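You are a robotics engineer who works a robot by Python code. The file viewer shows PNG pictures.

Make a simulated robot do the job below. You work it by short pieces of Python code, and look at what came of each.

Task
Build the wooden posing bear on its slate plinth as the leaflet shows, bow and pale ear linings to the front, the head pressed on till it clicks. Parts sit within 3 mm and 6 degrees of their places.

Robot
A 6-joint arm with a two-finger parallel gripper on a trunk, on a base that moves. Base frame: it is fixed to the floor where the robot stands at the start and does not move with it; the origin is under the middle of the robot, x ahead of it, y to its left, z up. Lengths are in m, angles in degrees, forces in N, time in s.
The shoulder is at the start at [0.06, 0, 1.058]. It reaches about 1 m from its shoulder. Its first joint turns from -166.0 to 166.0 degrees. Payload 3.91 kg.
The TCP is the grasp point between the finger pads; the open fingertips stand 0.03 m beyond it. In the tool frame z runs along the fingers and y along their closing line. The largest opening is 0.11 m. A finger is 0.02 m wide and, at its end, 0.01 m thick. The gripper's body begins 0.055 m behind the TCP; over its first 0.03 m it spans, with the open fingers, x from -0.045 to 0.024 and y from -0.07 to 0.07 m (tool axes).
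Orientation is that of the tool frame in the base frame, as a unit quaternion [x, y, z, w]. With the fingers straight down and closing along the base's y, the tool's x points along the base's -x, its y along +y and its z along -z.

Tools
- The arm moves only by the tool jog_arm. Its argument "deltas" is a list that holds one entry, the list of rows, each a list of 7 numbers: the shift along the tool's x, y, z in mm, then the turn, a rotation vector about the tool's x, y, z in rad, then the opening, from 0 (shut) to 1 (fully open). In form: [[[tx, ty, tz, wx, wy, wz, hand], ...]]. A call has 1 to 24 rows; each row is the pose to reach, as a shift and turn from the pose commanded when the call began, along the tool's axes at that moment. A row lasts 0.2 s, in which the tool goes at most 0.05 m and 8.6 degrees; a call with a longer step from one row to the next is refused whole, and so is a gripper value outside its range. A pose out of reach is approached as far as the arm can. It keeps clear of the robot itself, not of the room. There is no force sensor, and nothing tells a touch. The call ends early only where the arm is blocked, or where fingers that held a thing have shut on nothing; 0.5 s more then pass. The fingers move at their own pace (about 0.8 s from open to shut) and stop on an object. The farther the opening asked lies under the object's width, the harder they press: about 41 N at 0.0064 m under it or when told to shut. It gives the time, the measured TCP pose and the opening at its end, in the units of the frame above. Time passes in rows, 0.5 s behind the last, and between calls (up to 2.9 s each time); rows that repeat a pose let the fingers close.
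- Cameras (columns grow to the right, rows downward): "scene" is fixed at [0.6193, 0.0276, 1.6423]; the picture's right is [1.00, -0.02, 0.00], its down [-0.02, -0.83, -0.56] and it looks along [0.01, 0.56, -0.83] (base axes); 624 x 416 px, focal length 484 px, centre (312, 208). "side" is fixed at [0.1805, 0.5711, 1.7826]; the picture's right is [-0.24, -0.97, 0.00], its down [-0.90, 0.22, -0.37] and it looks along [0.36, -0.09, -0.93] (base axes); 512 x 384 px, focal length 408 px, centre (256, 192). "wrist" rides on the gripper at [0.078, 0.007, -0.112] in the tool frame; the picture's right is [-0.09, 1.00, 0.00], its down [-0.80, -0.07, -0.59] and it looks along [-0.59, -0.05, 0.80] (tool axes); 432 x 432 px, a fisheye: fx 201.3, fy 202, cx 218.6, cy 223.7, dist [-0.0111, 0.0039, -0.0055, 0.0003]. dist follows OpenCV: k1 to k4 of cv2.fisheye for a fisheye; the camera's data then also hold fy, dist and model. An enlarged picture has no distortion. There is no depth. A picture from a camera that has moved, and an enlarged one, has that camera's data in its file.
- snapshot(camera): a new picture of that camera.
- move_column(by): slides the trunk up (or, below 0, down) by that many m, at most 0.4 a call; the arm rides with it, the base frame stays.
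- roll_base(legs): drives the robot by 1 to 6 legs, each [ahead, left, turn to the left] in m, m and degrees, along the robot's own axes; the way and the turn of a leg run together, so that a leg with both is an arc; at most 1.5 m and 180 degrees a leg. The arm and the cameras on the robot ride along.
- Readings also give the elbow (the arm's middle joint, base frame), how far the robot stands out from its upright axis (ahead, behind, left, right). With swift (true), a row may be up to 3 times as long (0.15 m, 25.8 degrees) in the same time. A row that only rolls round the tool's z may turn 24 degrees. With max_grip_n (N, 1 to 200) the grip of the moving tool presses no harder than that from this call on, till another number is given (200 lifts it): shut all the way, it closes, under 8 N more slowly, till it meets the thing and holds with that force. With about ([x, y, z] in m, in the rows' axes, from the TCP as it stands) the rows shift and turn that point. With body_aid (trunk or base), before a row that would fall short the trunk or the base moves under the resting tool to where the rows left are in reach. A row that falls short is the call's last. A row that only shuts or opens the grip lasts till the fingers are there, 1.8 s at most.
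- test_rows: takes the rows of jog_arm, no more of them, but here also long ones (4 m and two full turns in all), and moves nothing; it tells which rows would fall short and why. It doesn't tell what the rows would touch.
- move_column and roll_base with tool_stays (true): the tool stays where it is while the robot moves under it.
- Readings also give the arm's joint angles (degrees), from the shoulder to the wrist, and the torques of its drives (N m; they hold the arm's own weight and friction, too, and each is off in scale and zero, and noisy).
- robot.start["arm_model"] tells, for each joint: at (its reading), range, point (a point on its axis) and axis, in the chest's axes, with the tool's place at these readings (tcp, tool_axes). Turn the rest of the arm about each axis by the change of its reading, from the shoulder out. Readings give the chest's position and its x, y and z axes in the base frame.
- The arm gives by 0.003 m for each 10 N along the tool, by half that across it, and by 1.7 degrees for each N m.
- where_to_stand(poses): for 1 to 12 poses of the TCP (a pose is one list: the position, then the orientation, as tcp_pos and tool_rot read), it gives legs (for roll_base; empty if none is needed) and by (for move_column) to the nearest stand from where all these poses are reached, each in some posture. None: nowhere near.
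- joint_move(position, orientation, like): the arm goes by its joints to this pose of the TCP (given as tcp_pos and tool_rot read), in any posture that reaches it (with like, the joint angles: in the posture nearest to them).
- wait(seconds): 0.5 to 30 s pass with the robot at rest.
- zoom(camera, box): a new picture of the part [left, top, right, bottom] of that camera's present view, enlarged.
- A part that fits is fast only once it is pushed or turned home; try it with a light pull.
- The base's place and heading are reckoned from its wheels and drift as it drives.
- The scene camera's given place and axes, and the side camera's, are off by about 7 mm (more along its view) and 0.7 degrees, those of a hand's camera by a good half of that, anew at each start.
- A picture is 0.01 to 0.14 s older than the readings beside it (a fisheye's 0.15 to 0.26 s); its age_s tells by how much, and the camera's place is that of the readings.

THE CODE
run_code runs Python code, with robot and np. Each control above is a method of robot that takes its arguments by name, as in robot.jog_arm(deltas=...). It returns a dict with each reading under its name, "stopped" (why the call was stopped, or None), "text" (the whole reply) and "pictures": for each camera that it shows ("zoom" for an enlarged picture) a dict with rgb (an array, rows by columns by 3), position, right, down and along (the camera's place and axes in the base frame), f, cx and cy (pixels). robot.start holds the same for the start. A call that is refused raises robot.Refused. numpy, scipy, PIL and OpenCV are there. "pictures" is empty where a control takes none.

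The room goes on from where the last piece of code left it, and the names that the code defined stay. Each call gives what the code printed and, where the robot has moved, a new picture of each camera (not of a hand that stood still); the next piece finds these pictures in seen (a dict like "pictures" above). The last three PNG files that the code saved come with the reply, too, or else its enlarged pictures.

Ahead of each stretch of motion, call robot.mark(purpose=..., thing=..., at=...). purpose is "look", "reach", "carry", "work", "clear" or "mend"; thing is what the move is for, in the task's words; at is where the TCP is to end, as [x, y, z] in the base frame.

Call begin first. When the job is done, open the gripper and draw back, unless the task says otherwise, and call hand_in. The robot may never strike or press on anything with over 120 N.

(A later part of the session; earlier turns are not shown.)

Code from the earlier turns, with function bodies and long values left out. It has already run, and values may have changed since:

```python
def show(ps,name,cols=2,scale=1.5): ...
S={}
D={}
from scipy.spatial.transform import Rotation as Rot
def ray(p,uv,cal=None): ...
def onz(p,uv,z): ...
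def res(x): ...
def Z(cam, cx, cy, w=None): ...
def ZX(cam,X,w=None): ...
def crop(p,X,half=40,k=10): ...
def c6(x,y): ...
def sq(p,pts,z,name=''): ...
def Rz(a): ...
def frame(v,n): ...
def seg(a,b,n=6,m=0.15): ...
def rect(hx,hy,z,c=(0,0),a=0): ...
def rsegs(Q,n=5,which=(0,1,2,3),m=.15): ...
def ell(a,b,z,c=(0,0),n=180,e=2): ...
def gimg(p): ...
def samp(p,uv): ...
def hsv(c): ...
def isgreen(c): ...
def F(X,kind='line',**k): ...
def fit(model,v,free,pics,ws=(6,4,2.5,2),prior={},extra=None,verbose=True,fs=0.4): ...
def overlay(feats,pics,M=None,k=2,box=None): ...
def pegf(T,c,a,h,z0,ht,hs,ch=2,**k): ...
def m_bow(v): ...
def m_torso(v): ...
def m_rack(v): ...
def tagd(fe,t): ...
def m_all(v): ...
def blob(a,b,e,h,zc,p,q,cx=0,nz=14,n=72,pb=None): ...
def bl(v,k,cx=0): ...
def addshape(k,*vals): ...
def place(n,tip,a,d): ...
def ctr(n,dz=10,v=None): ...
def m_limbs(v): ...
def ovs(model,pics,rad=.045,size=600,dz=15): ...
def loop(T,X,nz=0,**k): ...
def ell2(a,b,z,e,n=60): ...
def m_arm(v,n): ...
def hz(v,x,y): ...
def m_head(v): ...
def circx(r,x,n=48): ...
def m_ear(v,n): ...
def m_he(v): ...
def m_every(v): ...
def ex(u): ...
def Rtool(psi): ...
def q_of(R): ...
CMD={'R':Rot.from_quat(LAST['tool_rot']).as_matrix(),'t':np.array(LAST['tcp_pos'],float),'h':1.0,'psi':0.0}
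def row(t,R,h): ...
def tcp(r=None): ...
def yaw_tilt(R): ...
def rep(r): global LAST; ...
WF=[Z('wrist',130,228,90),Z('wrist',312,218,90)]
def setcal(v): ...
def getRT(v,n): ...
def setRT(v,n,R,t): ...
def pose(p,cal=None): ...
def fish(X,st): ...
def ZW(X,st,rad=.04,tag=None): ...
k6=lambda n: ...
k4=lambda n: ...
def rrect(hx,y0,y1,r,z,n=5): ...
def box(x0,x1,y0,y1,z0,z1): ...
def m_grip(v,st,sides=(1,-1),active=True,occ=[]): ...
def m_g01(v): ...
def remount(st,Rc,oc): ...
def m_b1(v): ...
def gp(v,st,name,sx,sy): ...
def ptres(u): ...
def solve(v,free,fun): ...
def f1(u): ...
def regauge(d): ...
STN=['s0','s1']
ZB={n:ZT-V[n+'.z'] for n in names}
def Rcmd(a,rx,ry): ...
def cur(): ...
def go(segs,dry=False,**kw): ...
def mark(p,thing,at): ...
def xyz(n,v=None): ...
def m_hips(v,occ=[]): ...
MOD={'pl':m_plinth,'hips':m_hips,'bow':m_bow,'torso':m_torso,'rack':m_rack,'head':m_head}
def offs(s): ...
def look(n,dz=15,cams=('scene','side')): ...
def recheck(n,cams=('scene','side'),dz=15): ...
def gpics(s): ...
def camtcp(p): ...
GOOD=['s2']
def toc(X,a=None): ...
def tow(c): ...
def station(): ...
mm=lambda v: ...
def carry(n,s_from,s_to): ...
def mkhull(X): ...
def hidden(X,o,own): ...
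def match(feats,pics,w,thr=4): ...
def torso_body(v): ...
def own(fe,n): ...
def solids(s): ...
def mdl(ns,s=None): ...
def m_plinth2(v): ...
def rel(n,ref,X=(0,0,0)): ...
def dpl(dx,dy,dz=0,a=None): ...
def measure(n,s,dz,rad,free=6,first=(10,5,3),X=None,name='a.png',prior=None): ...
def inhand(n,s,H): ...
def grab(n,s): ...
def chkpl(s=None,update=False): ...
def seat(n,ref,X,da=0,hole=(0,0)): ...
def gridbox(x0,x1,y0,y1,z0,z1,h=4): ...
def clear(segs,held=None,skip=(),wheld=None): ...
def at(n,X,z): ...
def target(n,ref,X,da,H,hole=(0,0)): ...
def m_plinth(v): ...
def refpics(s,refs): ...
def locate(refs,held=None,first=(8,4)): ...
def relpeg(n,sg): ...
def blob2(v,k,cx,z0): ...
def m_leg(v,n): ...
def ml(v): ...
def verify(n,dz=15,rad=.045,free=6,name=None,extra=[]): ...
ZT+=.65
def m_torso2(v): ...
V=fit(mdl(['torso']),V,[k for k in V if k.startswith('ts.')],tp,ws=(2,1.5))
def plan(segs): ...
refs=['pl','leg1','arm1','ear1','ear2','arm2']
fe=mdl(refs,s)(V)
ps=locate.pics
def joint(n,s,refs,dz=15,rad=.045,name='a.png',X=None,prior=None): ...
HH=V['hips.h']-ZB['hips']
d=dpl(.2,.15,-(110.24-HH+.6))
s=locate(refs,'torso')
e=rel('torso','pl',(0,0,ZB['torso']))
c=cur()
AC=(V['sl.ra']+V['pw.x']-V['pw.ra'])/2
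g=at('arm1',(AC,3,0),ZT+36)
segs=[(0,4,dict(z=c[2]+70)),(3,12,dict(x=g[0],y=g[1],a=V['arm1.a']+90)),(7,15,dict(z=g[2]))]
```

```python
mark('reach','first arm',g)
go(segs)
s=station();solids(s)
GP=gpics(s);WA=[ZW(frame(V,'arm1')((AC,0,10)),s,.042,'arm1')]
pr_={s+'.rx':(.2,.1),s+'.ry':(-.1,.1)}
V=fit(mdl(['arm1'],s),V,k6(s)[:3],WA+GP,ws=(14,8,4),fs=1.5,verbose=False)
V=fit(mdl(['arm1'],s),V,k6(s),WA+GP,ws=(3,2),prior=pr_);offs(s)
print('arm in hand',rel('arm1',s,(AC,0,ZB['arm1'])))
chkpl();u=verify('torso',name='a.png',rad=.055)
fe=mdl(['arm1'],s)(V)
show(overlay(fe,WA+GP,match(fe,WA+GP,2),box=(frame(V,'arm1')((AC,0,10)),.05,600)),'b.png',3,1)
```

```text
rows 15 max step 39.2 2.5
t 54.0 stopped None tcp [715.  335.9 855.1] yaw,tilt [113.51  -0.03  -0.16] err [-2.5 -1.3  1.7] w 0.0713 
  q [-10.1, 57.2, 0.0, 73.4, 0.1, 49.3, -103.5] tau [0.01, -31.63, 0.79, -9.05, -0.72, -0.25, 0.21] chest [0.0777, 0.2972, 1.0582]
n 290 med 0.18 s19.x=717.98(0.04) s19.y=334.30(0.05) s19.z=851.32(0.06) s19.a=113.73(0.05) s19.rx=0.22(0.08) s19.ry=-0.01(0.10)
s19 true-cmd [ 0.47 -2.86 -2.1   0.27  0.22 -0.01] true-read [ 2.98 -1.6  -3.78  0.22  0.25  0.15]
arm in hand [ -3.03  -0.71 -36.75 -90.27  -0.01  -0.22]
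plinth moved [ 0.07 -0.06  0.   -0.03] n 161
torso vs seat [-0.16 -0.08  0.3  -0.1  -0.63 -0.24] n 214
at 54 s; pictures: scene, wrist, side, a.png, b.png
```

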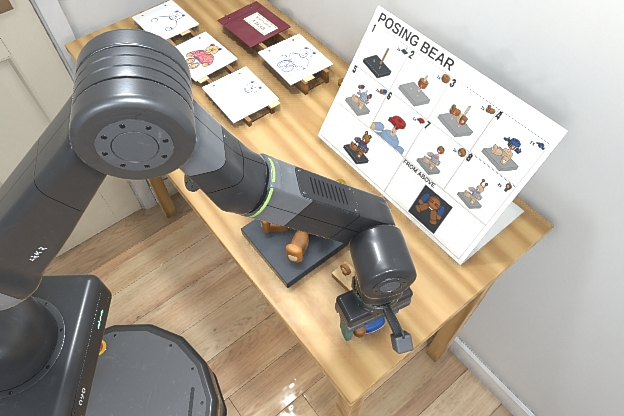

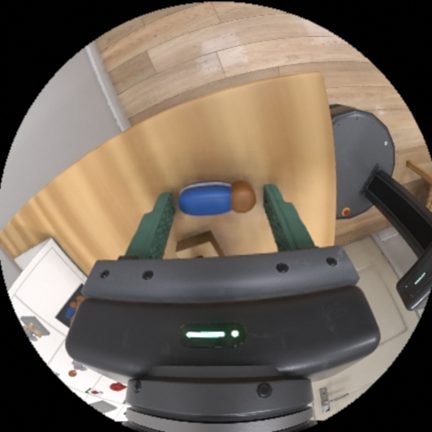

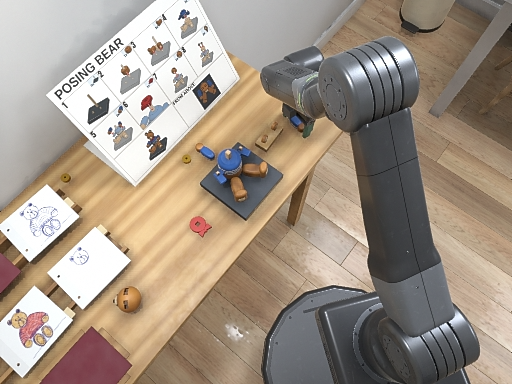

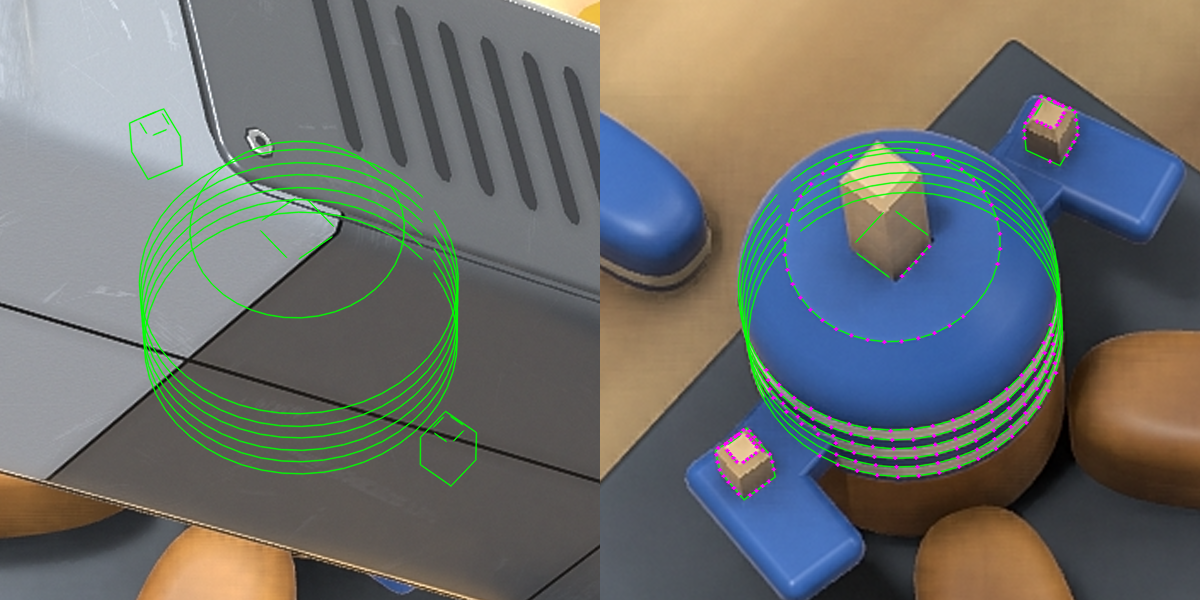

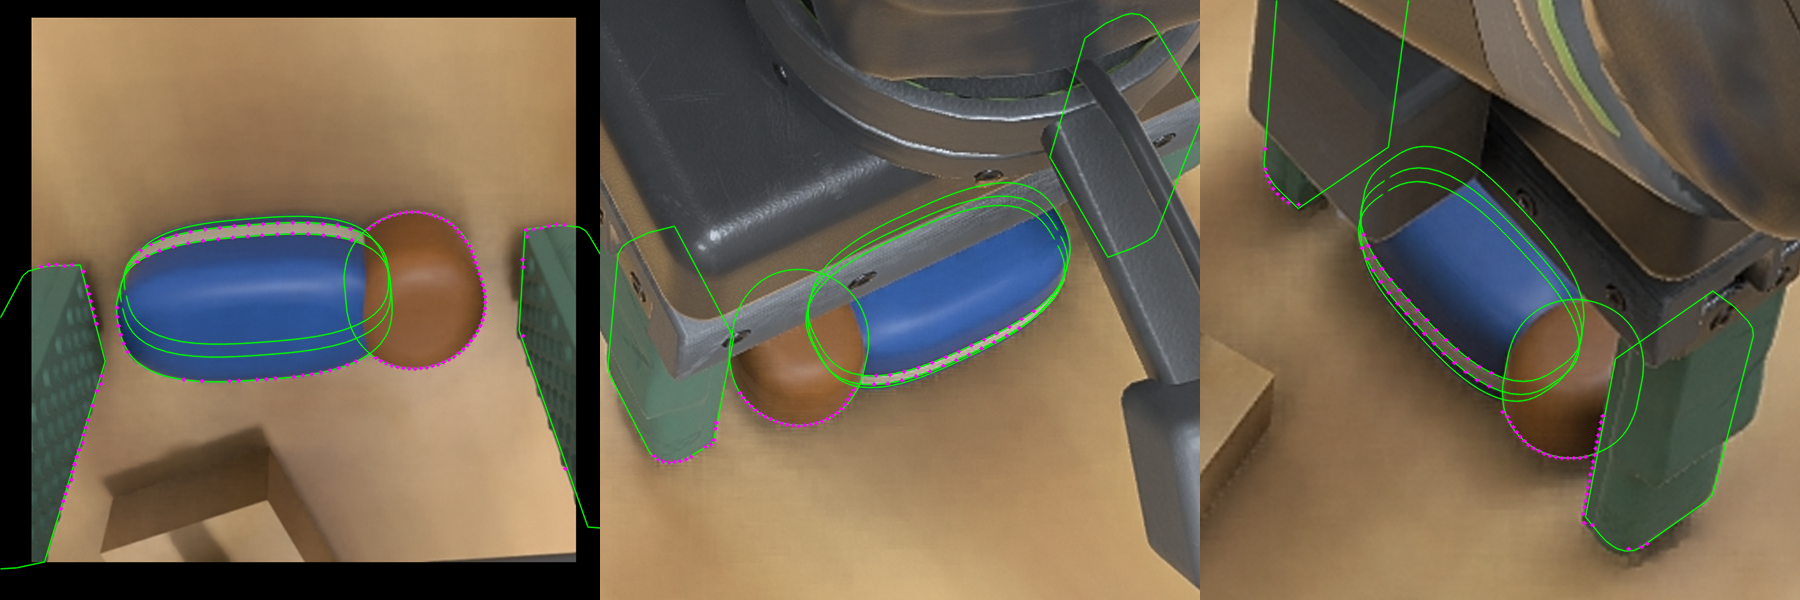

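```python
V['torso.rx']=V['torso.ry']=0;V['torso.z']=V['pl.z']+HH-ZB['torso']
V=fit(mdl(['torso']),V,['torso.x','torso.y','torso.a'],look('torso',15,('side',)),ws=(3,2))
GOOD.append(s);H=grab('arm1',s);H[1][1]+=.7;H=(Rz(-90.2),H[1])
AH=(10.25,0)
TP={sg:np.array([0,sg*V['tp.y'],V['tp.z']]) for sg in(1,-1)}
g=target('arm1','torso',TP[1]+[0,.7,V['tp.h']+6],-12,H,AH);print(g)
segs=[(0,7,dict(z=g[2]+52)),(2,12,dict(x=g[0],y=g[1],a=g[3])),(11,16,dict(z=g[2]))]
clear(segs,'arm1',wheld=58)
go([(0,1,dict(w=0))],max_grip_n=20)
sp=s;s=station();inhand('arm1',s,H)
p=ZW(frame(V,'arm1')((AC,0,10)),s,.042,'arm1');solids(s)
V=fit(mdl(['arm1']),V,['arm1.x','arm1.y','arm1.a'],[p],ws=(12,6,3),fs=1)
print('arm in hand',rel('arm1',s,(AC,0,ZB['arm1'])))
show(overlay(m_arm(V,'arm1'),[p],fit.M,1.5),'a.png',1,1)
```

```text
n 207 med 0.1 torso.x=619.35(0.02) torso.y=537.52(0.02) torso.a=37.24(0.04)
[576.3906 566.5778 945.0843 115.4433   0.       0.    ]
clearances {('hand', 'table'): (6.4, 0.0), ('held', 'table'): (2.0, 0.0), ('held', 'torso'): (6.8, 16.0), ('hand', 'torso'): (12.1, 16.0)}
rows 1 max step 0.0 0.0
t 55.2 stopped None tcp [715.1 335.  856.2] yaw,tilt [113.51   0.16  -0.03] err [-2.4 -2.2  2.8] w 0.0579 
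  q [-10.2, 57.2, 0.0, 73.4, 0.0, 49.6, -103.4] tau [0.15, -32.47, 0.97, -8.76, -0.73, -0.17, 0.22] chest [0.0777, 0.2972, 1.0582]
n 93 med 0.28 arm1.x=725.81(0.05) arm1.y=335.03(0.04) arm1.a=23.04(0.12)
arm in hand [ -2.39  -0.03 -36.73 -90.43   0.     0.  ]
at 55 s; pictures: scene, wrist, side, a.png
```

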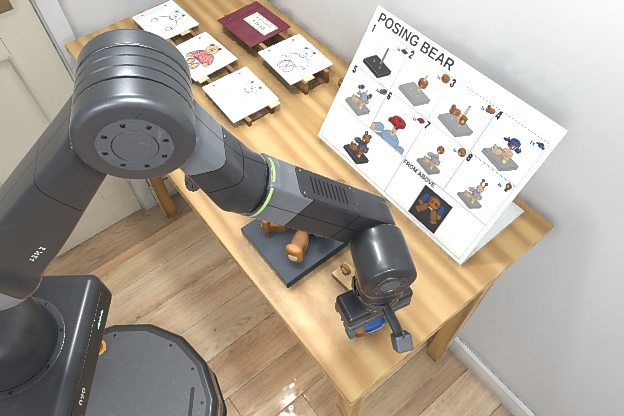

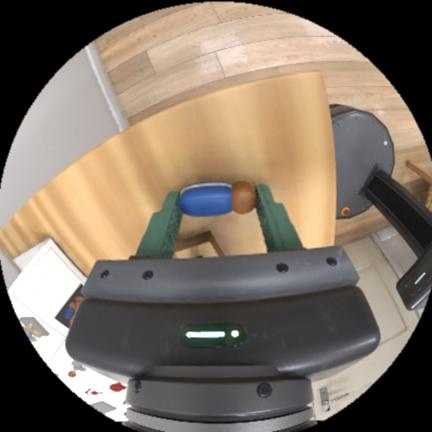

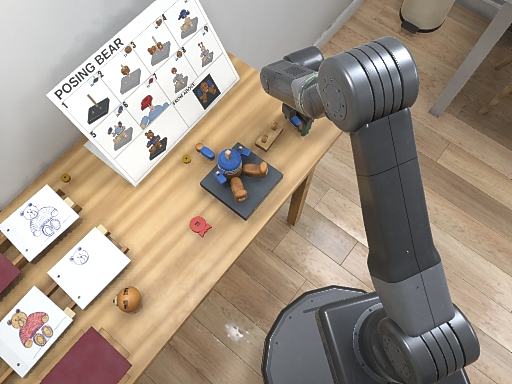

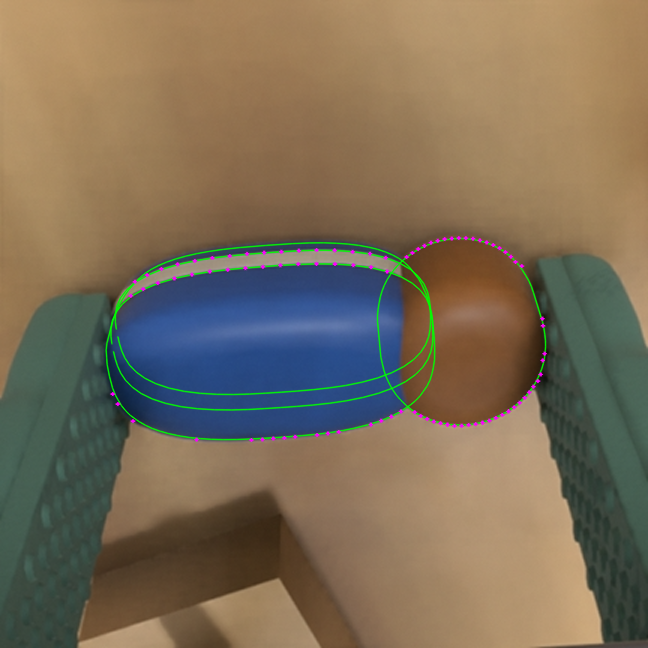

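```python
H=grab('arm1',s)
g=target('arm1','torso',TP[1]+[0,.5,V['tp.h']+6],-12,H,AH)
mark('carry','first arm onto its shoulder peg',g-[0,0,17,0,0,0])
go([(0,7,dict(z=g[2]+52)),(2,12,dict(x=g[0],y=g[1],a=g[3])),(11,16,dict(z=g[2]))])
refs=['torso','pl','leg1','leg2','ear1','ear2','arm2']
s=locate(refs,'arm1');measure('arm1',s,10,.042,X=(AC,0,10),name=None);joint('arm1',s,refs,rad=.042,X=(AC,0,10))
def reltp(n,sg):
    x=rel(n,'torso',(AH[0],0,ZB[n]));x[:3]-=TP[sg];x[3]+=sg*12;print('vs peg',x,'in hand',rel(n,STN[-1],(AC,0,ZB[n])));return x
e=reltp('arm1',1)
```

```text
rows 16 max step 42.4 0.3
t 58.7 stopped None tcp [575.4 564.9 945.2] yaw,tilt [115.83   0.19   0.12] err [-1.4 -0.9  0.1] w 0.0579 
  q [-38.5, 42.3, 0.0, 85.3, -0.1, 52.4, -77.3] tau [-0.53, -27.17, 0.98, -8.63, -0.74, -0.24, 0.27] chest [0.0779, 0.2995, 1.0579]
n 1503 med 0.29 s21.x=575.59(0.01) s21.y=565.54(0.01) s21.z=944.97(0.02) s21.a=115.82(0.01) s21.rx=0.15(0.01) s21.ry=0.04(0.01) s21.w=57.05(0.06)
s21 true-cmd [-1.16 -0.29 -0.11  0.15  0.15  0.04] true-read [ 0.19  0.64 -0.23 -0.01 -0.04 -0.08]
n 113 med 0.27 arm1.x=580.86(0.10) arm1.y=568.70(0.08) arm1.z=903.90(0.19) arm1.a=29.26(0.22) arm1.rx=-0.77(0.46) arm1.ry=6.70(0.41)
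n 2088 med 0.32 s21.x=575.59(0.01) s21.y=565.54(0.01) s21.z=944.95(0.02) s21.a=115.83(0.01) s21.rx=0.15(0.01) s21.ry=0.05(0.01) arm1.x=581.06(0.10) arm1.y=568.58(0.08) arm1.z=904.08(0.20) arm1.a=28.96(0.23) arm1.rx=-1.11(0.46) arm1.ry=6.22(0.42)
s21 true-cmd [-1.16 -0.29 -0.13  0.15  0.15  0.05] true-read [ 0.19  0.64 -0.25 -0.01 -0.04 -0.07]
vs peg [-1.88    3.376  11.0848  3.72   -1.11    6.22  ] in hand [ -0.07   1.28 -42.53 -86.86  -1.07   6.06]
at 59 s; pictures: scene, wrist, side, a.png
```

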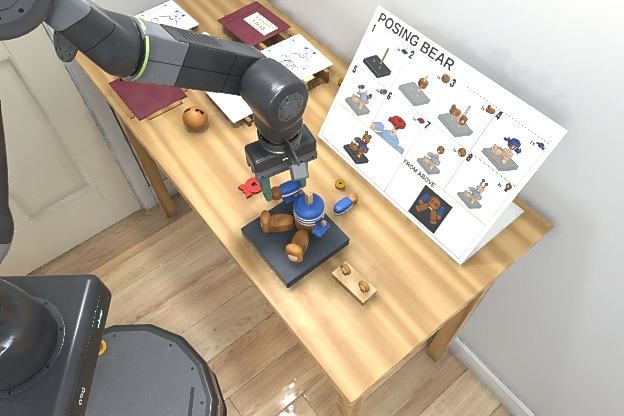

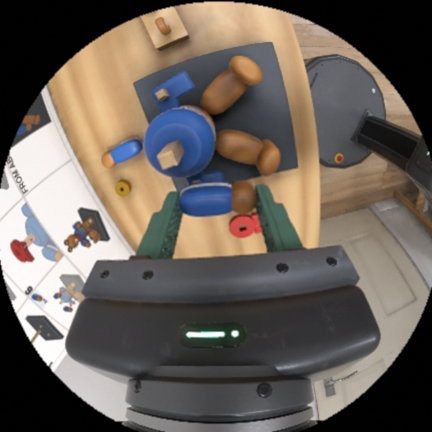

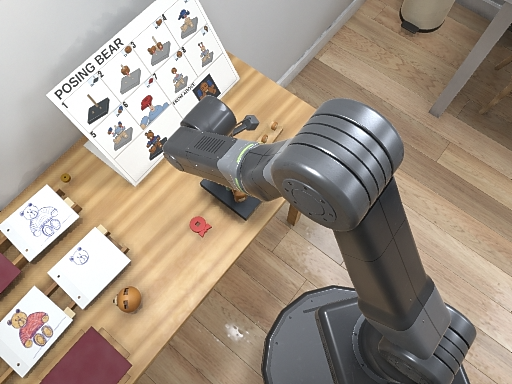

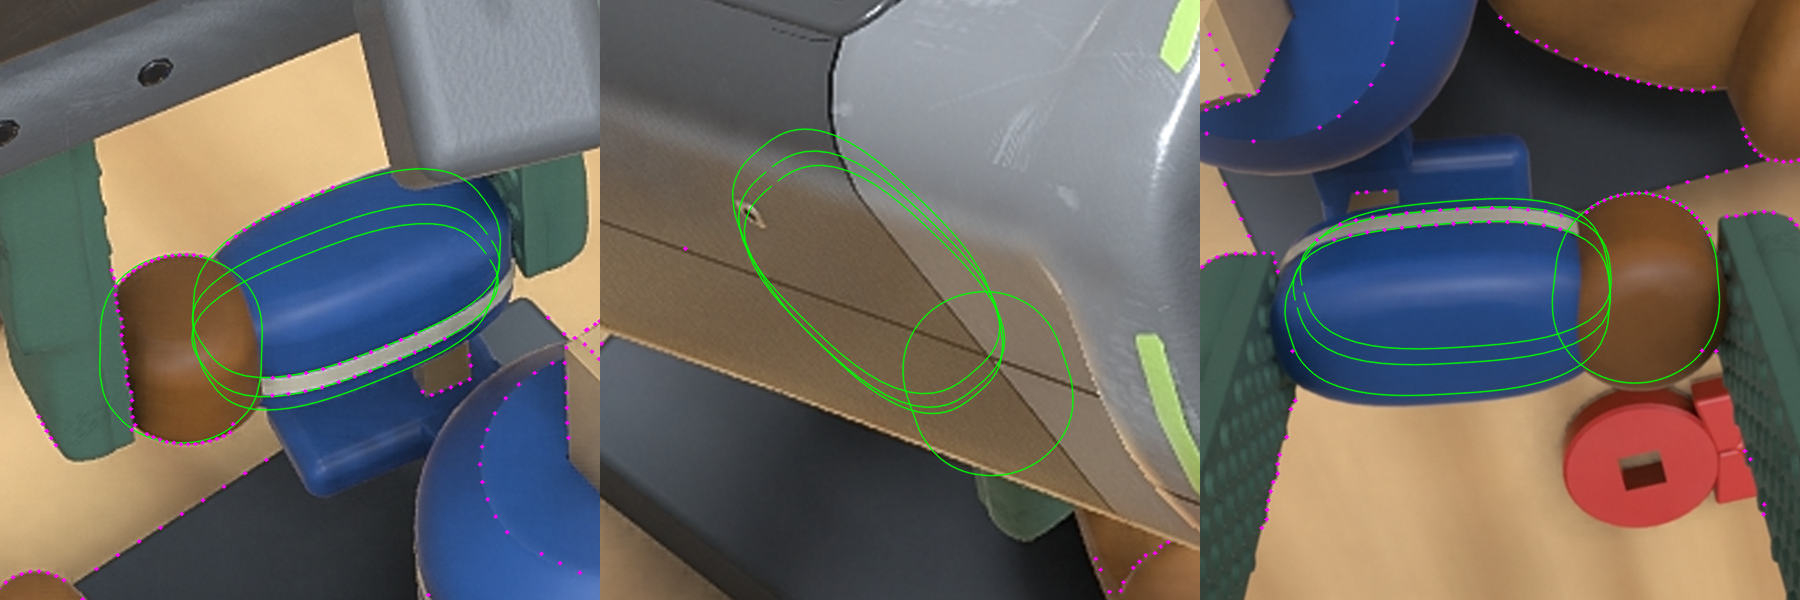

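```python
def held(n,s,refs,X,rad,name='a.png',sig=(.7,.5,.5,1,1,1),ws=(5,3,2)):
    inhand(n,s,H);c=frame(V,n)(X);solids(s)
    ph=[ZX('scene',c),ZX('side',c),ZW(c,s,rad,n)];held.pics=ph
    for p in ph: p['tag']='held'
    pr_={s+'.rx':(CMD['rx'],.15),s+'.ry':(CMD['ry'],.15)}
    def ex(u):
        R0,t0=getRT(u,s);R,t=getRT(u,n)
        return np.r_[R0.T@(t-t0)-H[1],np.degrees(Rot.from_matrix(R0.T@R@H[0].T).as_rotvec())]/np.array(sig)*3
    m=lambda v:mdl(refs,s)(v)+tagd(mdl([n])(v),'held')
    V.update(fit(m,V,k6(s)+k6(n),ph+locate.pics,ws=ws,prior=pr_,extra=ex,fs=.6));setcal(V);offs(s)
    fe=mdl([n])(V)
    if name: show(overlay(fe,ph,match(fe,ph,2),box=(c,rad,600)),name,3,1)
held('arm1',s,refs,(AC,0,10),.042);e=reltp('arm1',1)
```

```text
n 2078 med 0.32 s21.x=575.58(0.01) s21.y=565.54(0.02) s21.z=944.95(0.03) s21.a=115.83(0.01) s21.rx=0.15(0.01) s21.ry=0.05(0.01) arm1.x=583.41(0.07) arm1.y=566.35(0.07) arm1.z=910.88(0.13) arm1.a=25.75(0.16) arm1.rx=-0.43(0.28) arm1.ry=0.07(0.26)
s21 true-cmd [-1.17 -0.29 -0.13  0.16  0.15  0.05] true-read [ 0.18  0.64 -0.25 -0.   -0.04 -0.07]
vs peg [-1.13   -0.394  18.9548  0.51   -0.43    0.07  ] in hand [ -2.66  -0.07 -36.55 -90.08  -0.37  -0.08]
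at 59 s; pictures: a.png
```

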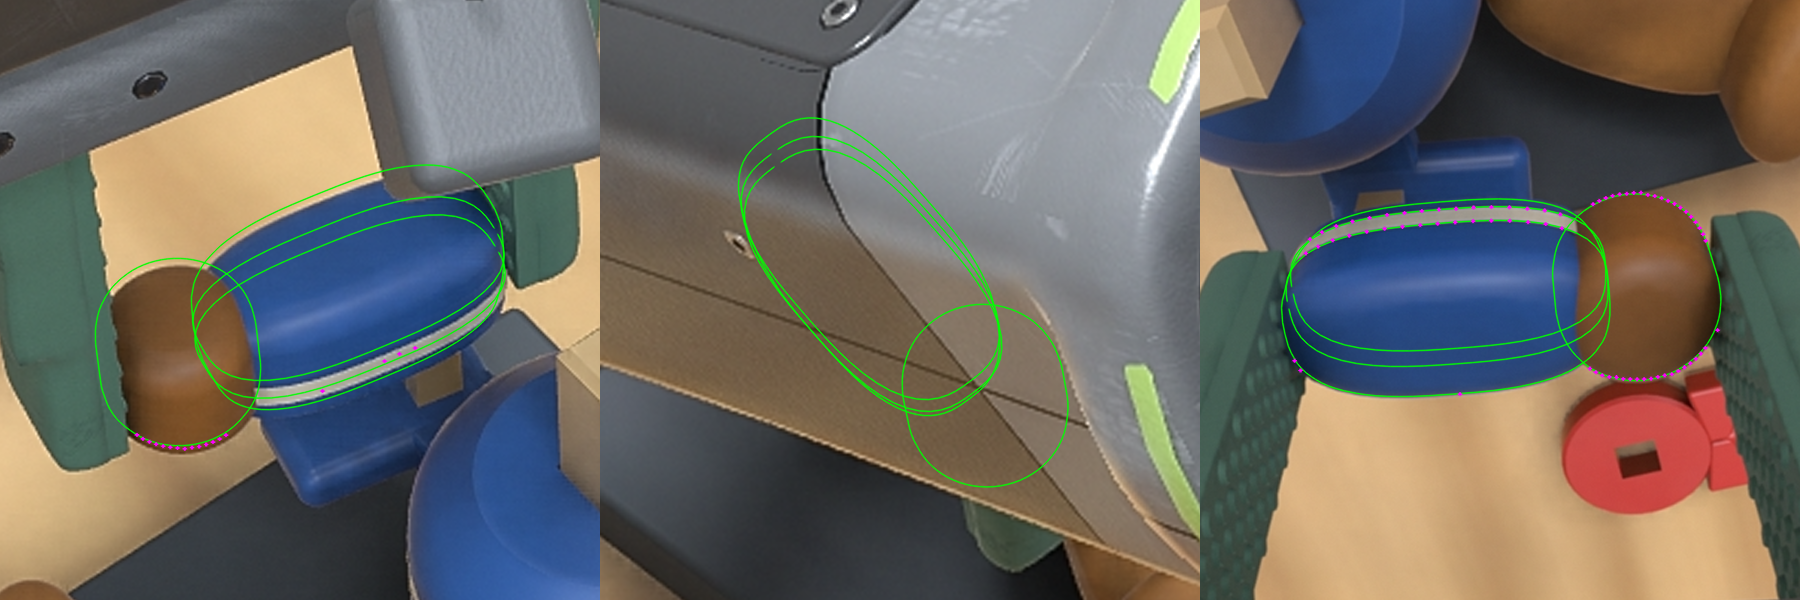

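```python
s=locate(refs,'arm1');print([p['age_s'] for p in locate.pics]);print(camtcp(locate.pics[0]))
held('arm1',s,refs,(AC,0,10),.042);e=reltp('arm1',1)
for n in refs:
    ps=[p for p in locate.pics if p['tag']==n]
    if ps:
        try: u=fit(mdl([n]),V,k6(s)[:3],ps,ws=(6,3,2));setcal(V)
        except Exception as ex_: print(n,ex_);setcal(V)
fe=mdl(refs,s)(V);ps=locate.pics
show(overlay(fe,ps,match(fe,ps,2),1),'b.png',3,1)
```

```text
n 1509 med 0.29 s22.x=575.59(0.01) s22.y=565.54(0.01) s22.z=944.97(0.02) s22.a=115.82(0.01) s22.rx=0.15(0.01) s22.ry=0.04(0.01) s22.w=57.09(0.06)
s22 true-cmd [-1.16 -0.3  -0.11  0.15  0.15  0.04] true-read [ 0.19  0.64 -0.23 -0.01 -0.04 -0.08]
[0.213, 0.213, 0.213, 0.213, 0.213, 0.213, 0.213, 0.123, 0.11]
[574.2613 563.5301 944.7902 115.8108   0.135    0.0689]
n 2079 med 0.32 s22.x=575.59(0.01) s22.y=565.53(0.02) s22.z=944.95(0.03) s22.a=115.83(0.01) s22.rx=0.15(0.01) s22.ry=0.05(0.01) arm1.x=583.43(0.07) arm1.y=566.36(0.07) arm1.z=910.85(0.13) arm1.a=25.78(0.16) arm1.rx=-0.42(0.28) arm1.ry=0.02(0.26)
s22 true-cmd [-1.17 -0.3  -0.14  0.15  0.15  0.05] true-read [ 0.19  0.63 -0.25 -0.01 -0.04 -0.07]
vs peg [-1.1    -0.394  18.9448  0.54   -0.42    0.02  ] in hand [ -2.65  -0.09 -36.58 -90.04  -0.37  -0.12]
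n 66 med 0.22 s22.x=575.38(0.03) s22.y=565.50(0.03) s22.z=945.70(0.11)
n 60 med 0.1 s22.x=575.62(0.03) s22.y=565.49(0.10) s22.z=945.10(0.20)
n 108 med 0.22 s22.x=575.53(0.02) s22.y=565.37(0.03) s22.z=944.32(0.13)
n 61 med 0.32 s22.x=575.98(0.11) s22.y=565.62(0.07) s22.z=946.38(0.26)
n 86 med 0.15 s22.x=575.49(0.06) s22.y=565.55(0.06) s22.z=945.04(0.14)
at 59 s; pictures: a.png, b.png
```

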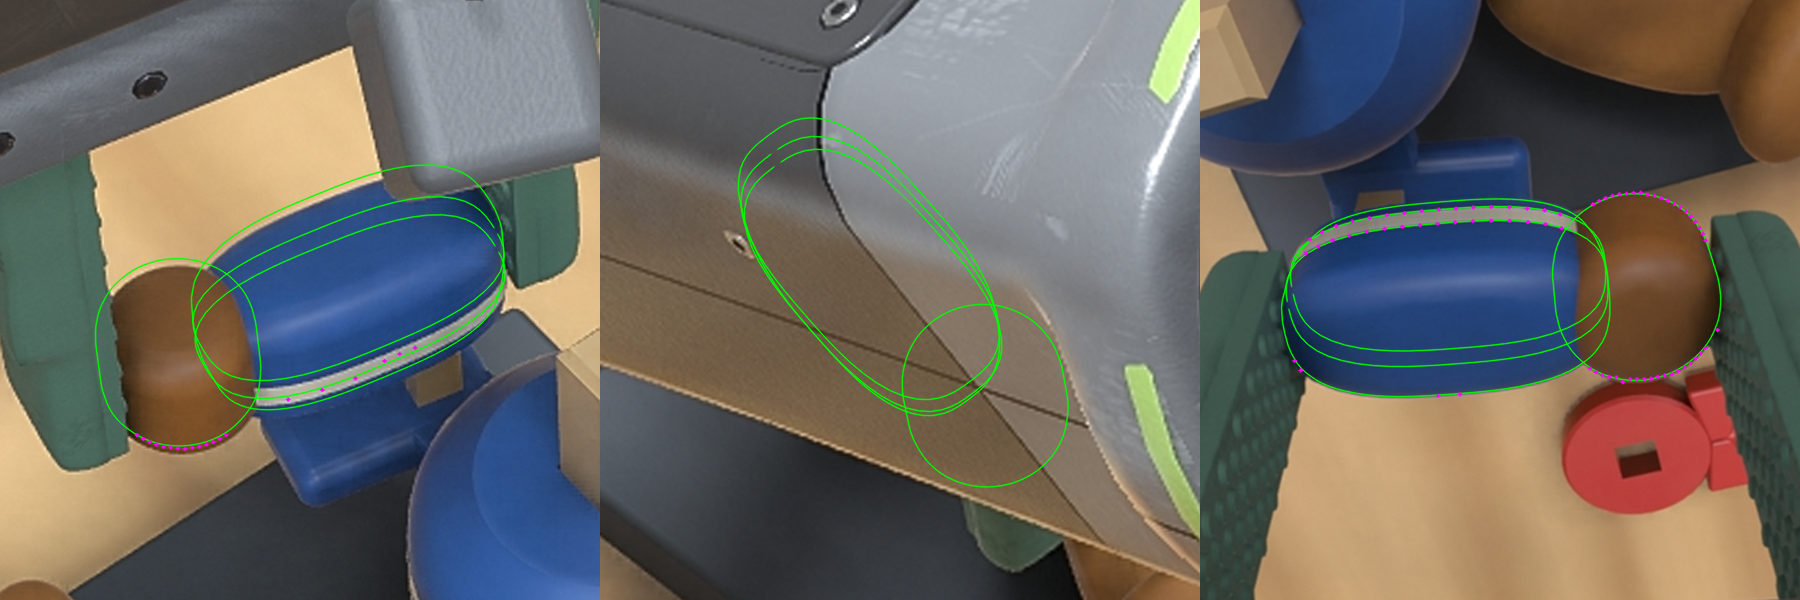

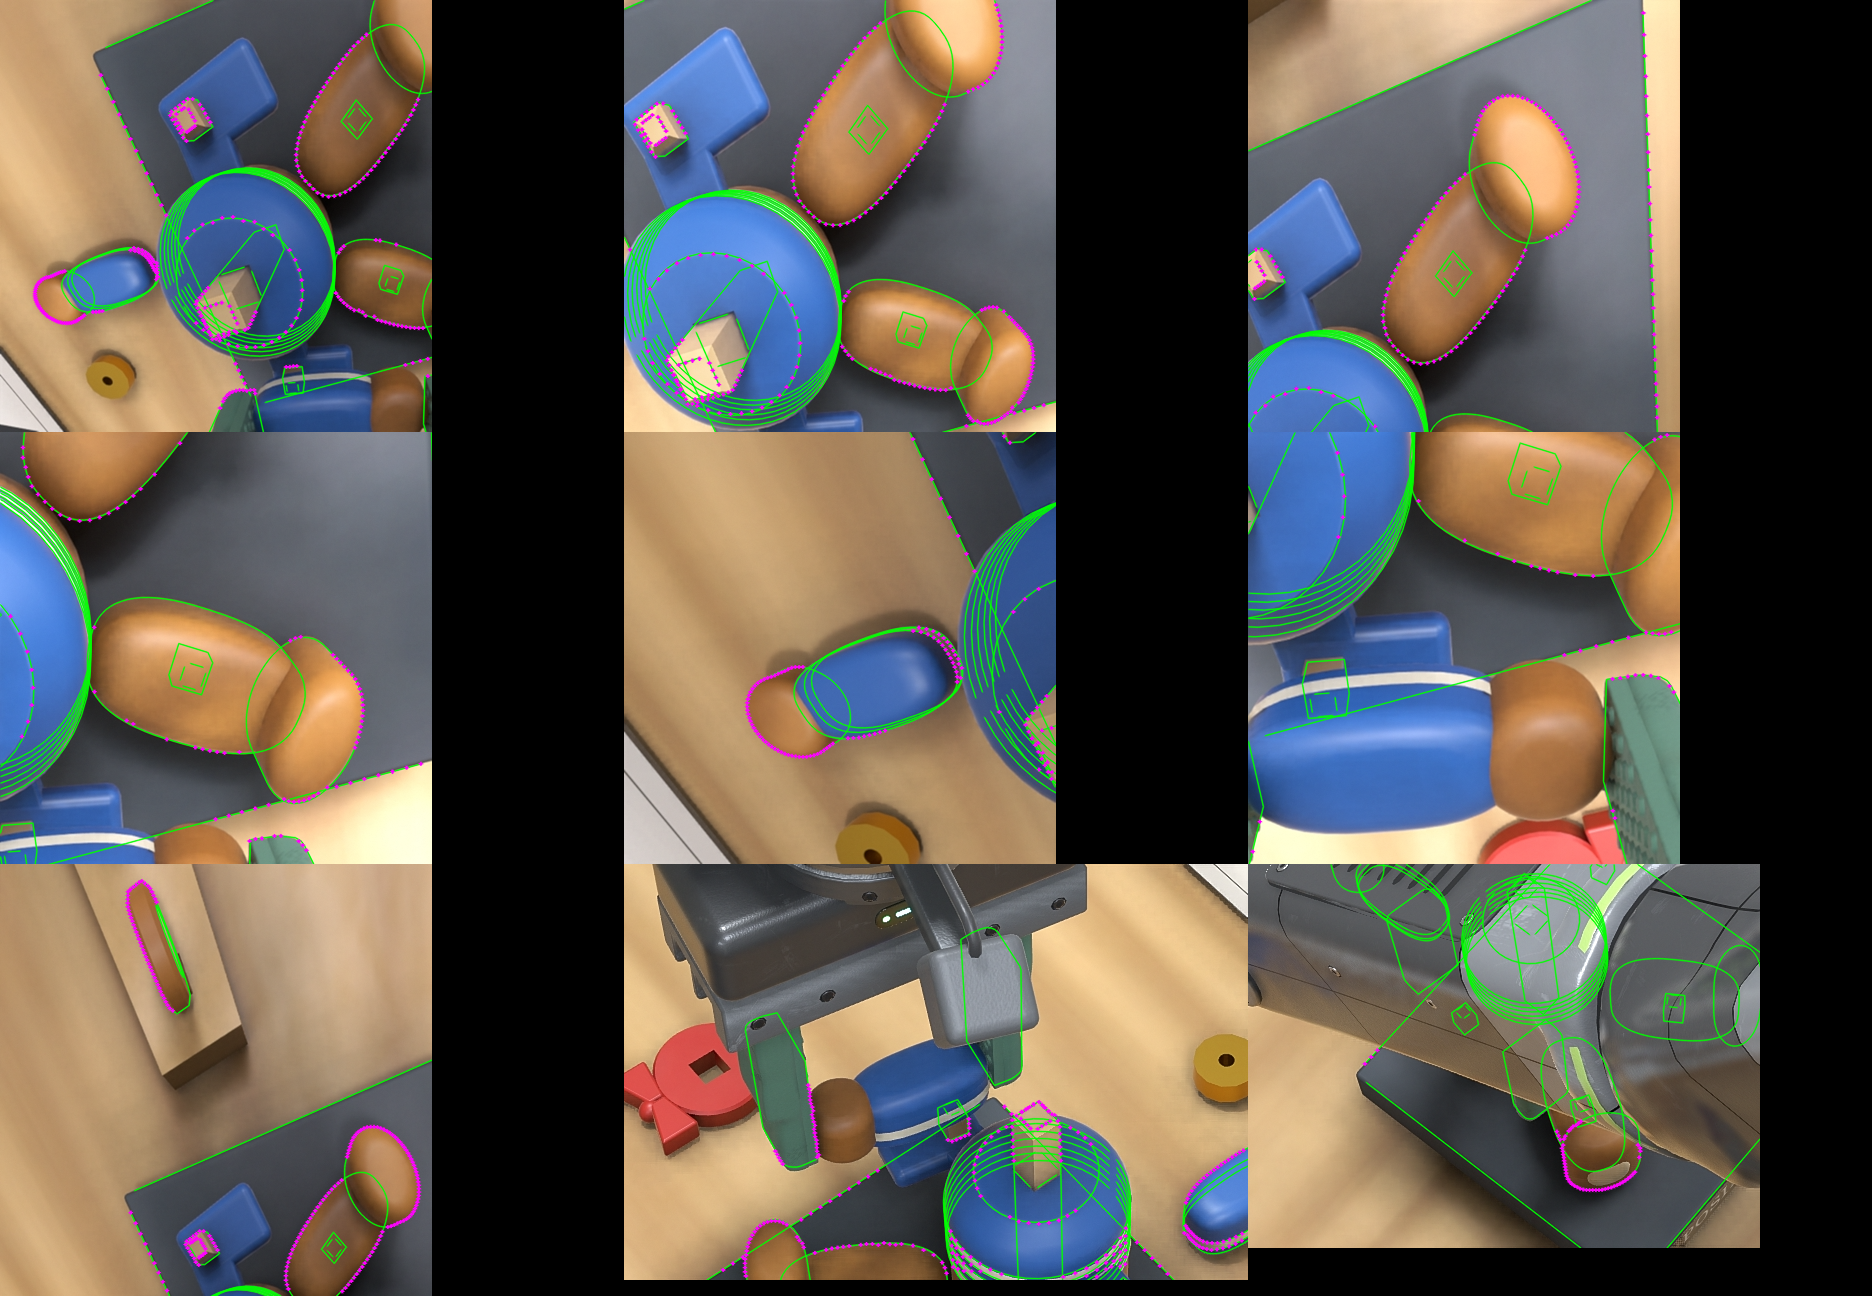

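```python
H=grab('arm1',s)
c=cur();d=dpl(1.05,.35,-10.5)
go([(0,2,dict(x=c[0]+d[0],y=c[1]+d[1],a=c[3]-.45)),(0,6,dict(z=c[2]+d[2]))])
s=locate(refs,'arm1');held('arm1',s,refs,(AC,0,10),.042);e=reltp('arm1',1)
```

```text
rows 6 max step 2.6 0.2
t 60.1 stopped None tcp [575.6 565.5 936.1] yaw,tilt [115.32   0.1    0.06] err [-1.8 -1.2  1.4] w 0.0579 
  q [-38.6, 43.3, 0.0, 85.2, -0.1, 51.5, -76.7] tau [-0.45, -26.68, 0.51, -8.32, -0.8, -0.22, 0.17] chest [0.0778, 0.2995, 1.0579]
n 1650 med 0.31 s23.x=576.82(0.01) s23.y=567.46(0.01) s23.z=932.95(0.02) s23.a=115.31(0.01) s23.rx=0.21(0.01) s23.ry=0.10(0.01) s23.w=57.04(0.05)
s23 true-cmd [-0.55  0.73 -1.78  0.09  0.21  0.1 ] true-read [ 1.22  1.96 -3.15 -0.01  0.11  0.04]
n 2280 med 0.31 s23.x=576.81(0.01) s23.y=567.46(0.02) s23.z=932.94(0.03) s23.a=115.31(0.01) s23.rx=0.21(0.01) s23.ry=0.11(0.01) arm1.x=584.73(0.06) arm1.y=567.98(0.06) arm1.z=899.13(0.11) arm1.a=25.23(0.14) arm1.rx=-0.76(0.26) arm1.ry=0.31(0.23)
s23 true-cmd [-0.56  0.72 -1.79  0.09  0.21  0.11] true-read [ 1.21  1.96 -3.16 -0.01  0.11  0.05]
vs peg [ 0.88   -0.004   7.1648 -0.01   -0.76    0.31  ] in hand [ -2.87  -0.08 -36.26 -90.08  -0.66   0.11]
at 60 s; pictures: scene, wrist, side, a.png
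```

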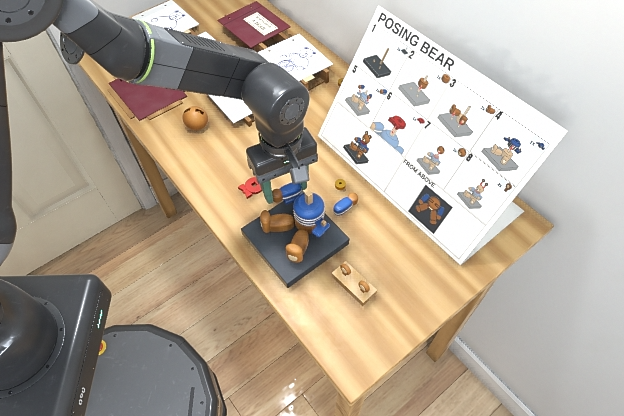

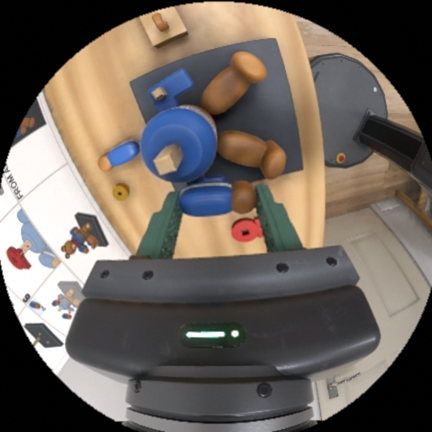

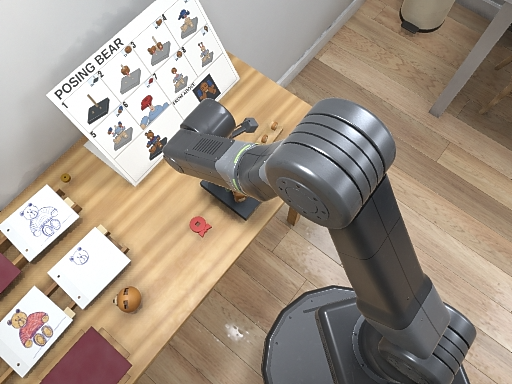

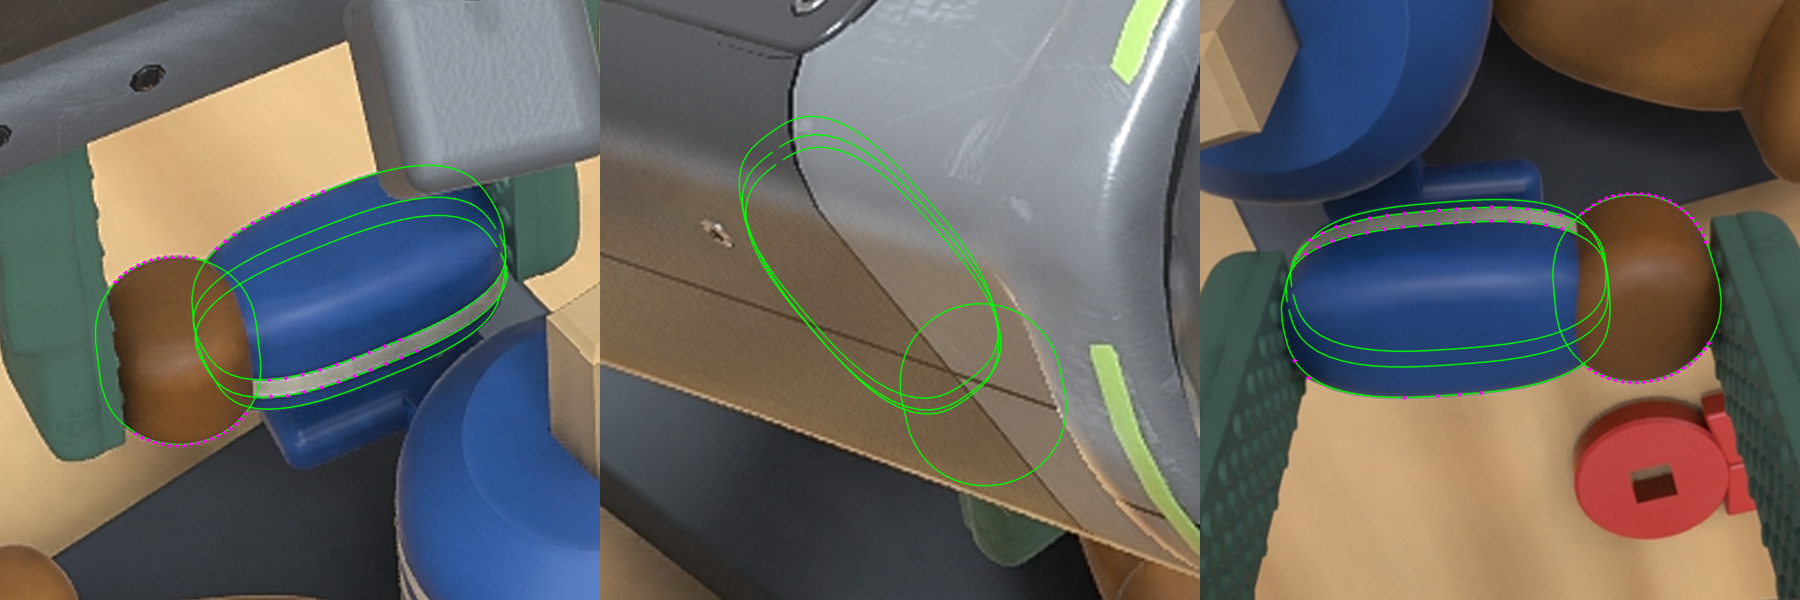

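```python
GOOD.append(s);H=grab('arm1',s)
c=cur();d=dpl(-.6,0,-7.4)
go([(0,4,dict(x=c[0]+d[0],y=c[1]+d[1],z=c[2]+d[2]))])
s=locate(refs,'arm1');held('arm1',s,refs,(AC,0,10),.042);e=reltp('arm1',1)
assert abs(e[2])<1.5
c=cur();mark('clear','first arm',c)
go([(0,1,dict(w=69))])
recheck('arm2',('scene',))
g=at('arm2',(AC-1,-3,0),ZT+38)
segs=[(0,4,dict(z=c[2]+62)),(3,9,dict(x=g[0],y=g[1],a=V['arm2.a']-90)),(7,15,dict(z=g[2]))]
clear(segs)
```

```text
rows 4 max step 2.6 0.0
t 61.2 stopped None tcp [576.4 563.7 928.6] yaw,tilt [115.32   0.1    0.06] err [-0.5 -2.7  1.2] w 0.0579 
  q [-38.5, 44.0, 0.0, 85.6, -0.1, 50.4, -76.7] tau [-0.5, -27.27, 0.47, -8.38, -0.75, -0.19, 0.17] chest [0.0779, 0.2995, 1.0579]
n 1661 med 0.35 s24.x=576.20(0.01) s24.y=566.36(0.01) s24.z=925.74(0.02) s24.a=115.30(0.01) s24.rx=0.16(0.01) s24.ry=0.05(0.01) s24.w=57.04(0.04)
s24 true-cmd [-0.69 -0.01 -1.69  0.08  0.16  0.05] true-read [-0.2   2.66 -2.86 -0.02  0.06 -0.01]
n 2209 med 0.37 s24.x=576.20(0.01) s24.y=566.34(0.02) s24.z=925.67(0.03) s24.a=115.31(0.01) s24.rx=0.15(0.01) s24.ry=0.05(0.01) arm1.x=584.16(0.06) arm1.y=566.96(0.07) arm1.z=891.67(0.12) arm1.a=25.31(0.15) arm1.rx=-0.70(0.27) arm1.ry=0.02(0.25)
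s24 true-cmd [-0.7  -0.03 -1.76  0.09  0.15  0.05] true-read [-0.2   2.64 -2.93 -0.01  0.05 -0.01]
vs peg [-0.17   -0.454  -0.2352  0.07   -0.7     0.02  ] in hand [ -2.84  -0.13 -36.48 -90.    -0.64  -0.13]
rows 1 max step 0.0 0.0
t 62.0 stopped None tcp [576.2 563.8 928.7] yaw,tilt [115.32   0.19   0.12] err [-0.7 -2.6  1.3] w 0.0689 
  q [-38.6, 44.0, 0.0, 85.6, -0.1, 50.5, -76.7] tau [-0.18, -26.92, 0.95, -8.44, -0.72, -0.21, 0.14] chest [0.0778, 0.2995, 1.0579]
arm2 n 128 [ 0.01 -0.01  0.    0.03]
clearances {('hand', 'leg2'): (11.9, 0.0), ('hand', 'arm1'): (5.8, 0.75), ('hand', 'torso'): (-0.9, 15.0), ('hand', 'hips'): (11.6, 12.5), ('hand', 'plinth'): (4.4, 15.0), ('hand', 'arm2'): (4.9, 15.0), ('hand', 'table'): (7.7, 15.0)}
at 62 s; pictures: scene, wrist, side, a.png
```

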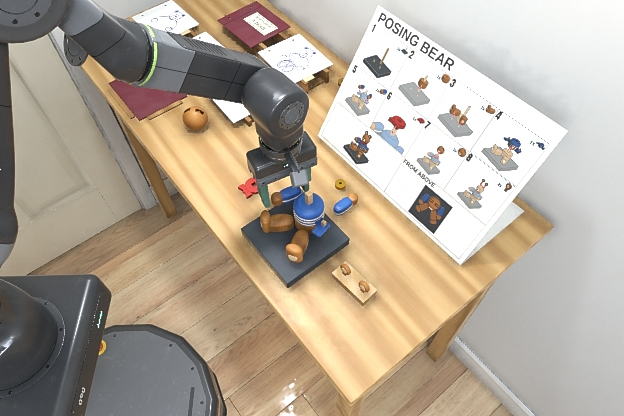

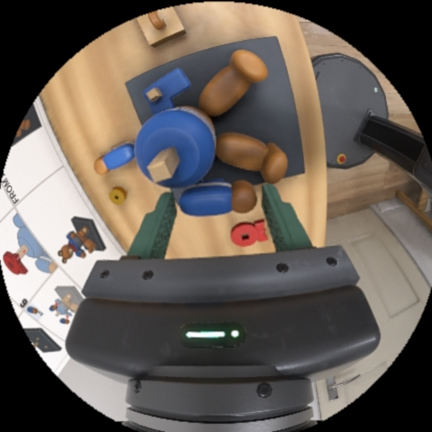

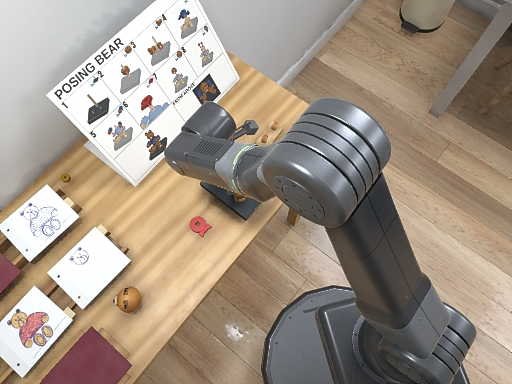

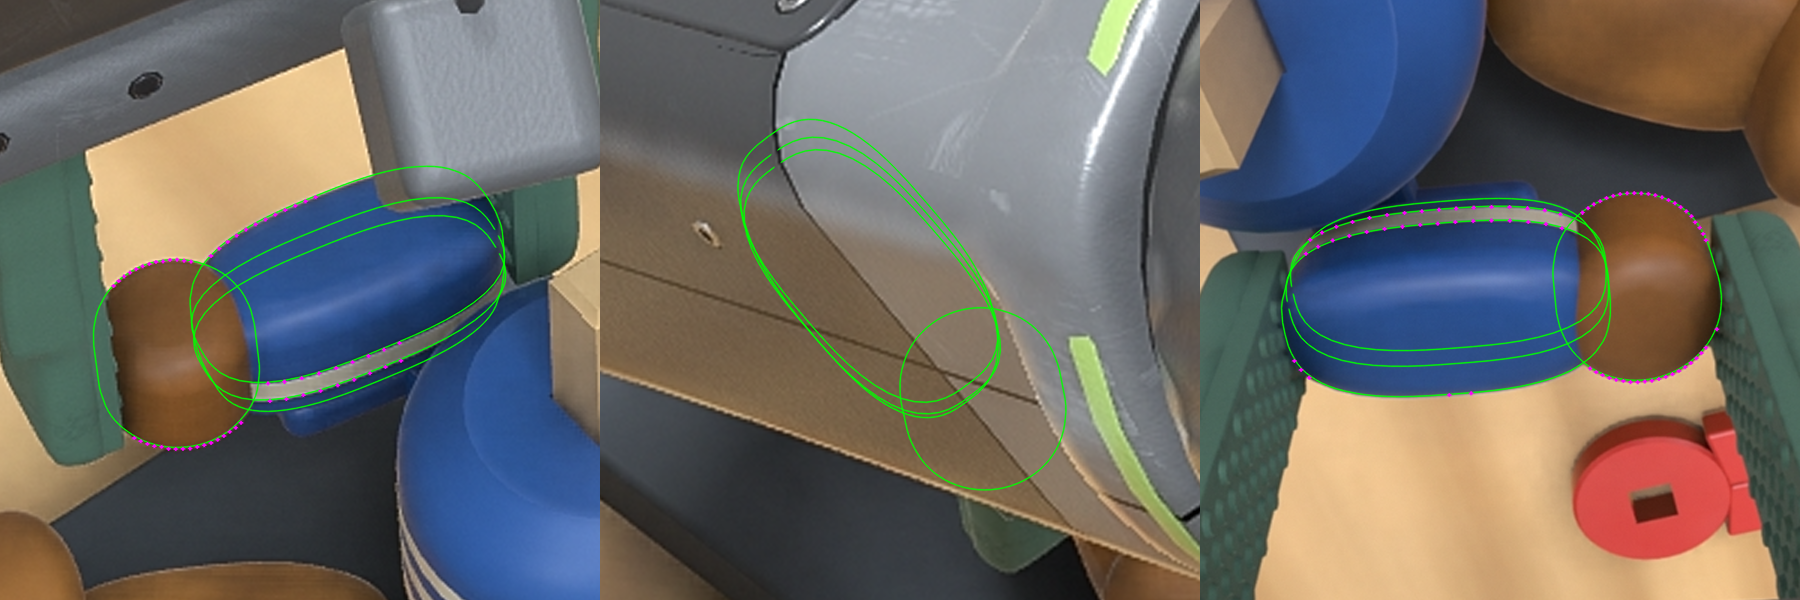

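```python
def onplane(p,uv,st,ax,val):
    o,d=ray(p,uv);R,t=getRT(V,st);o=R.T@(o*1000-t);d=R.T@d;return o+d*(val-o[ax])/d[ax]
print(onplane(WF[0],(150/2,705/2),'s1',0,-23.3),onplane(WF[1],((1530-864)/2,660/2),'s1',0,-23.3))
T=frame(V,'s0')
fe=[F(T(box(-23.5,23.5,-52.5,52.5,56,72)),'sil'),F(T(box(-23.5,23.5,-52.5,52.5,72,108)),'sil')]
show(overlay(fe,[dict(S['grip'],cam='scene'),dict(D['grip'],cam='side')],None,1.5),'a.png',2,1)
```

```text
[-23.3    -55.2731  57.069 ] [-23.3     55.7636  57.0539]
at 62 s; pictures: a.png
```

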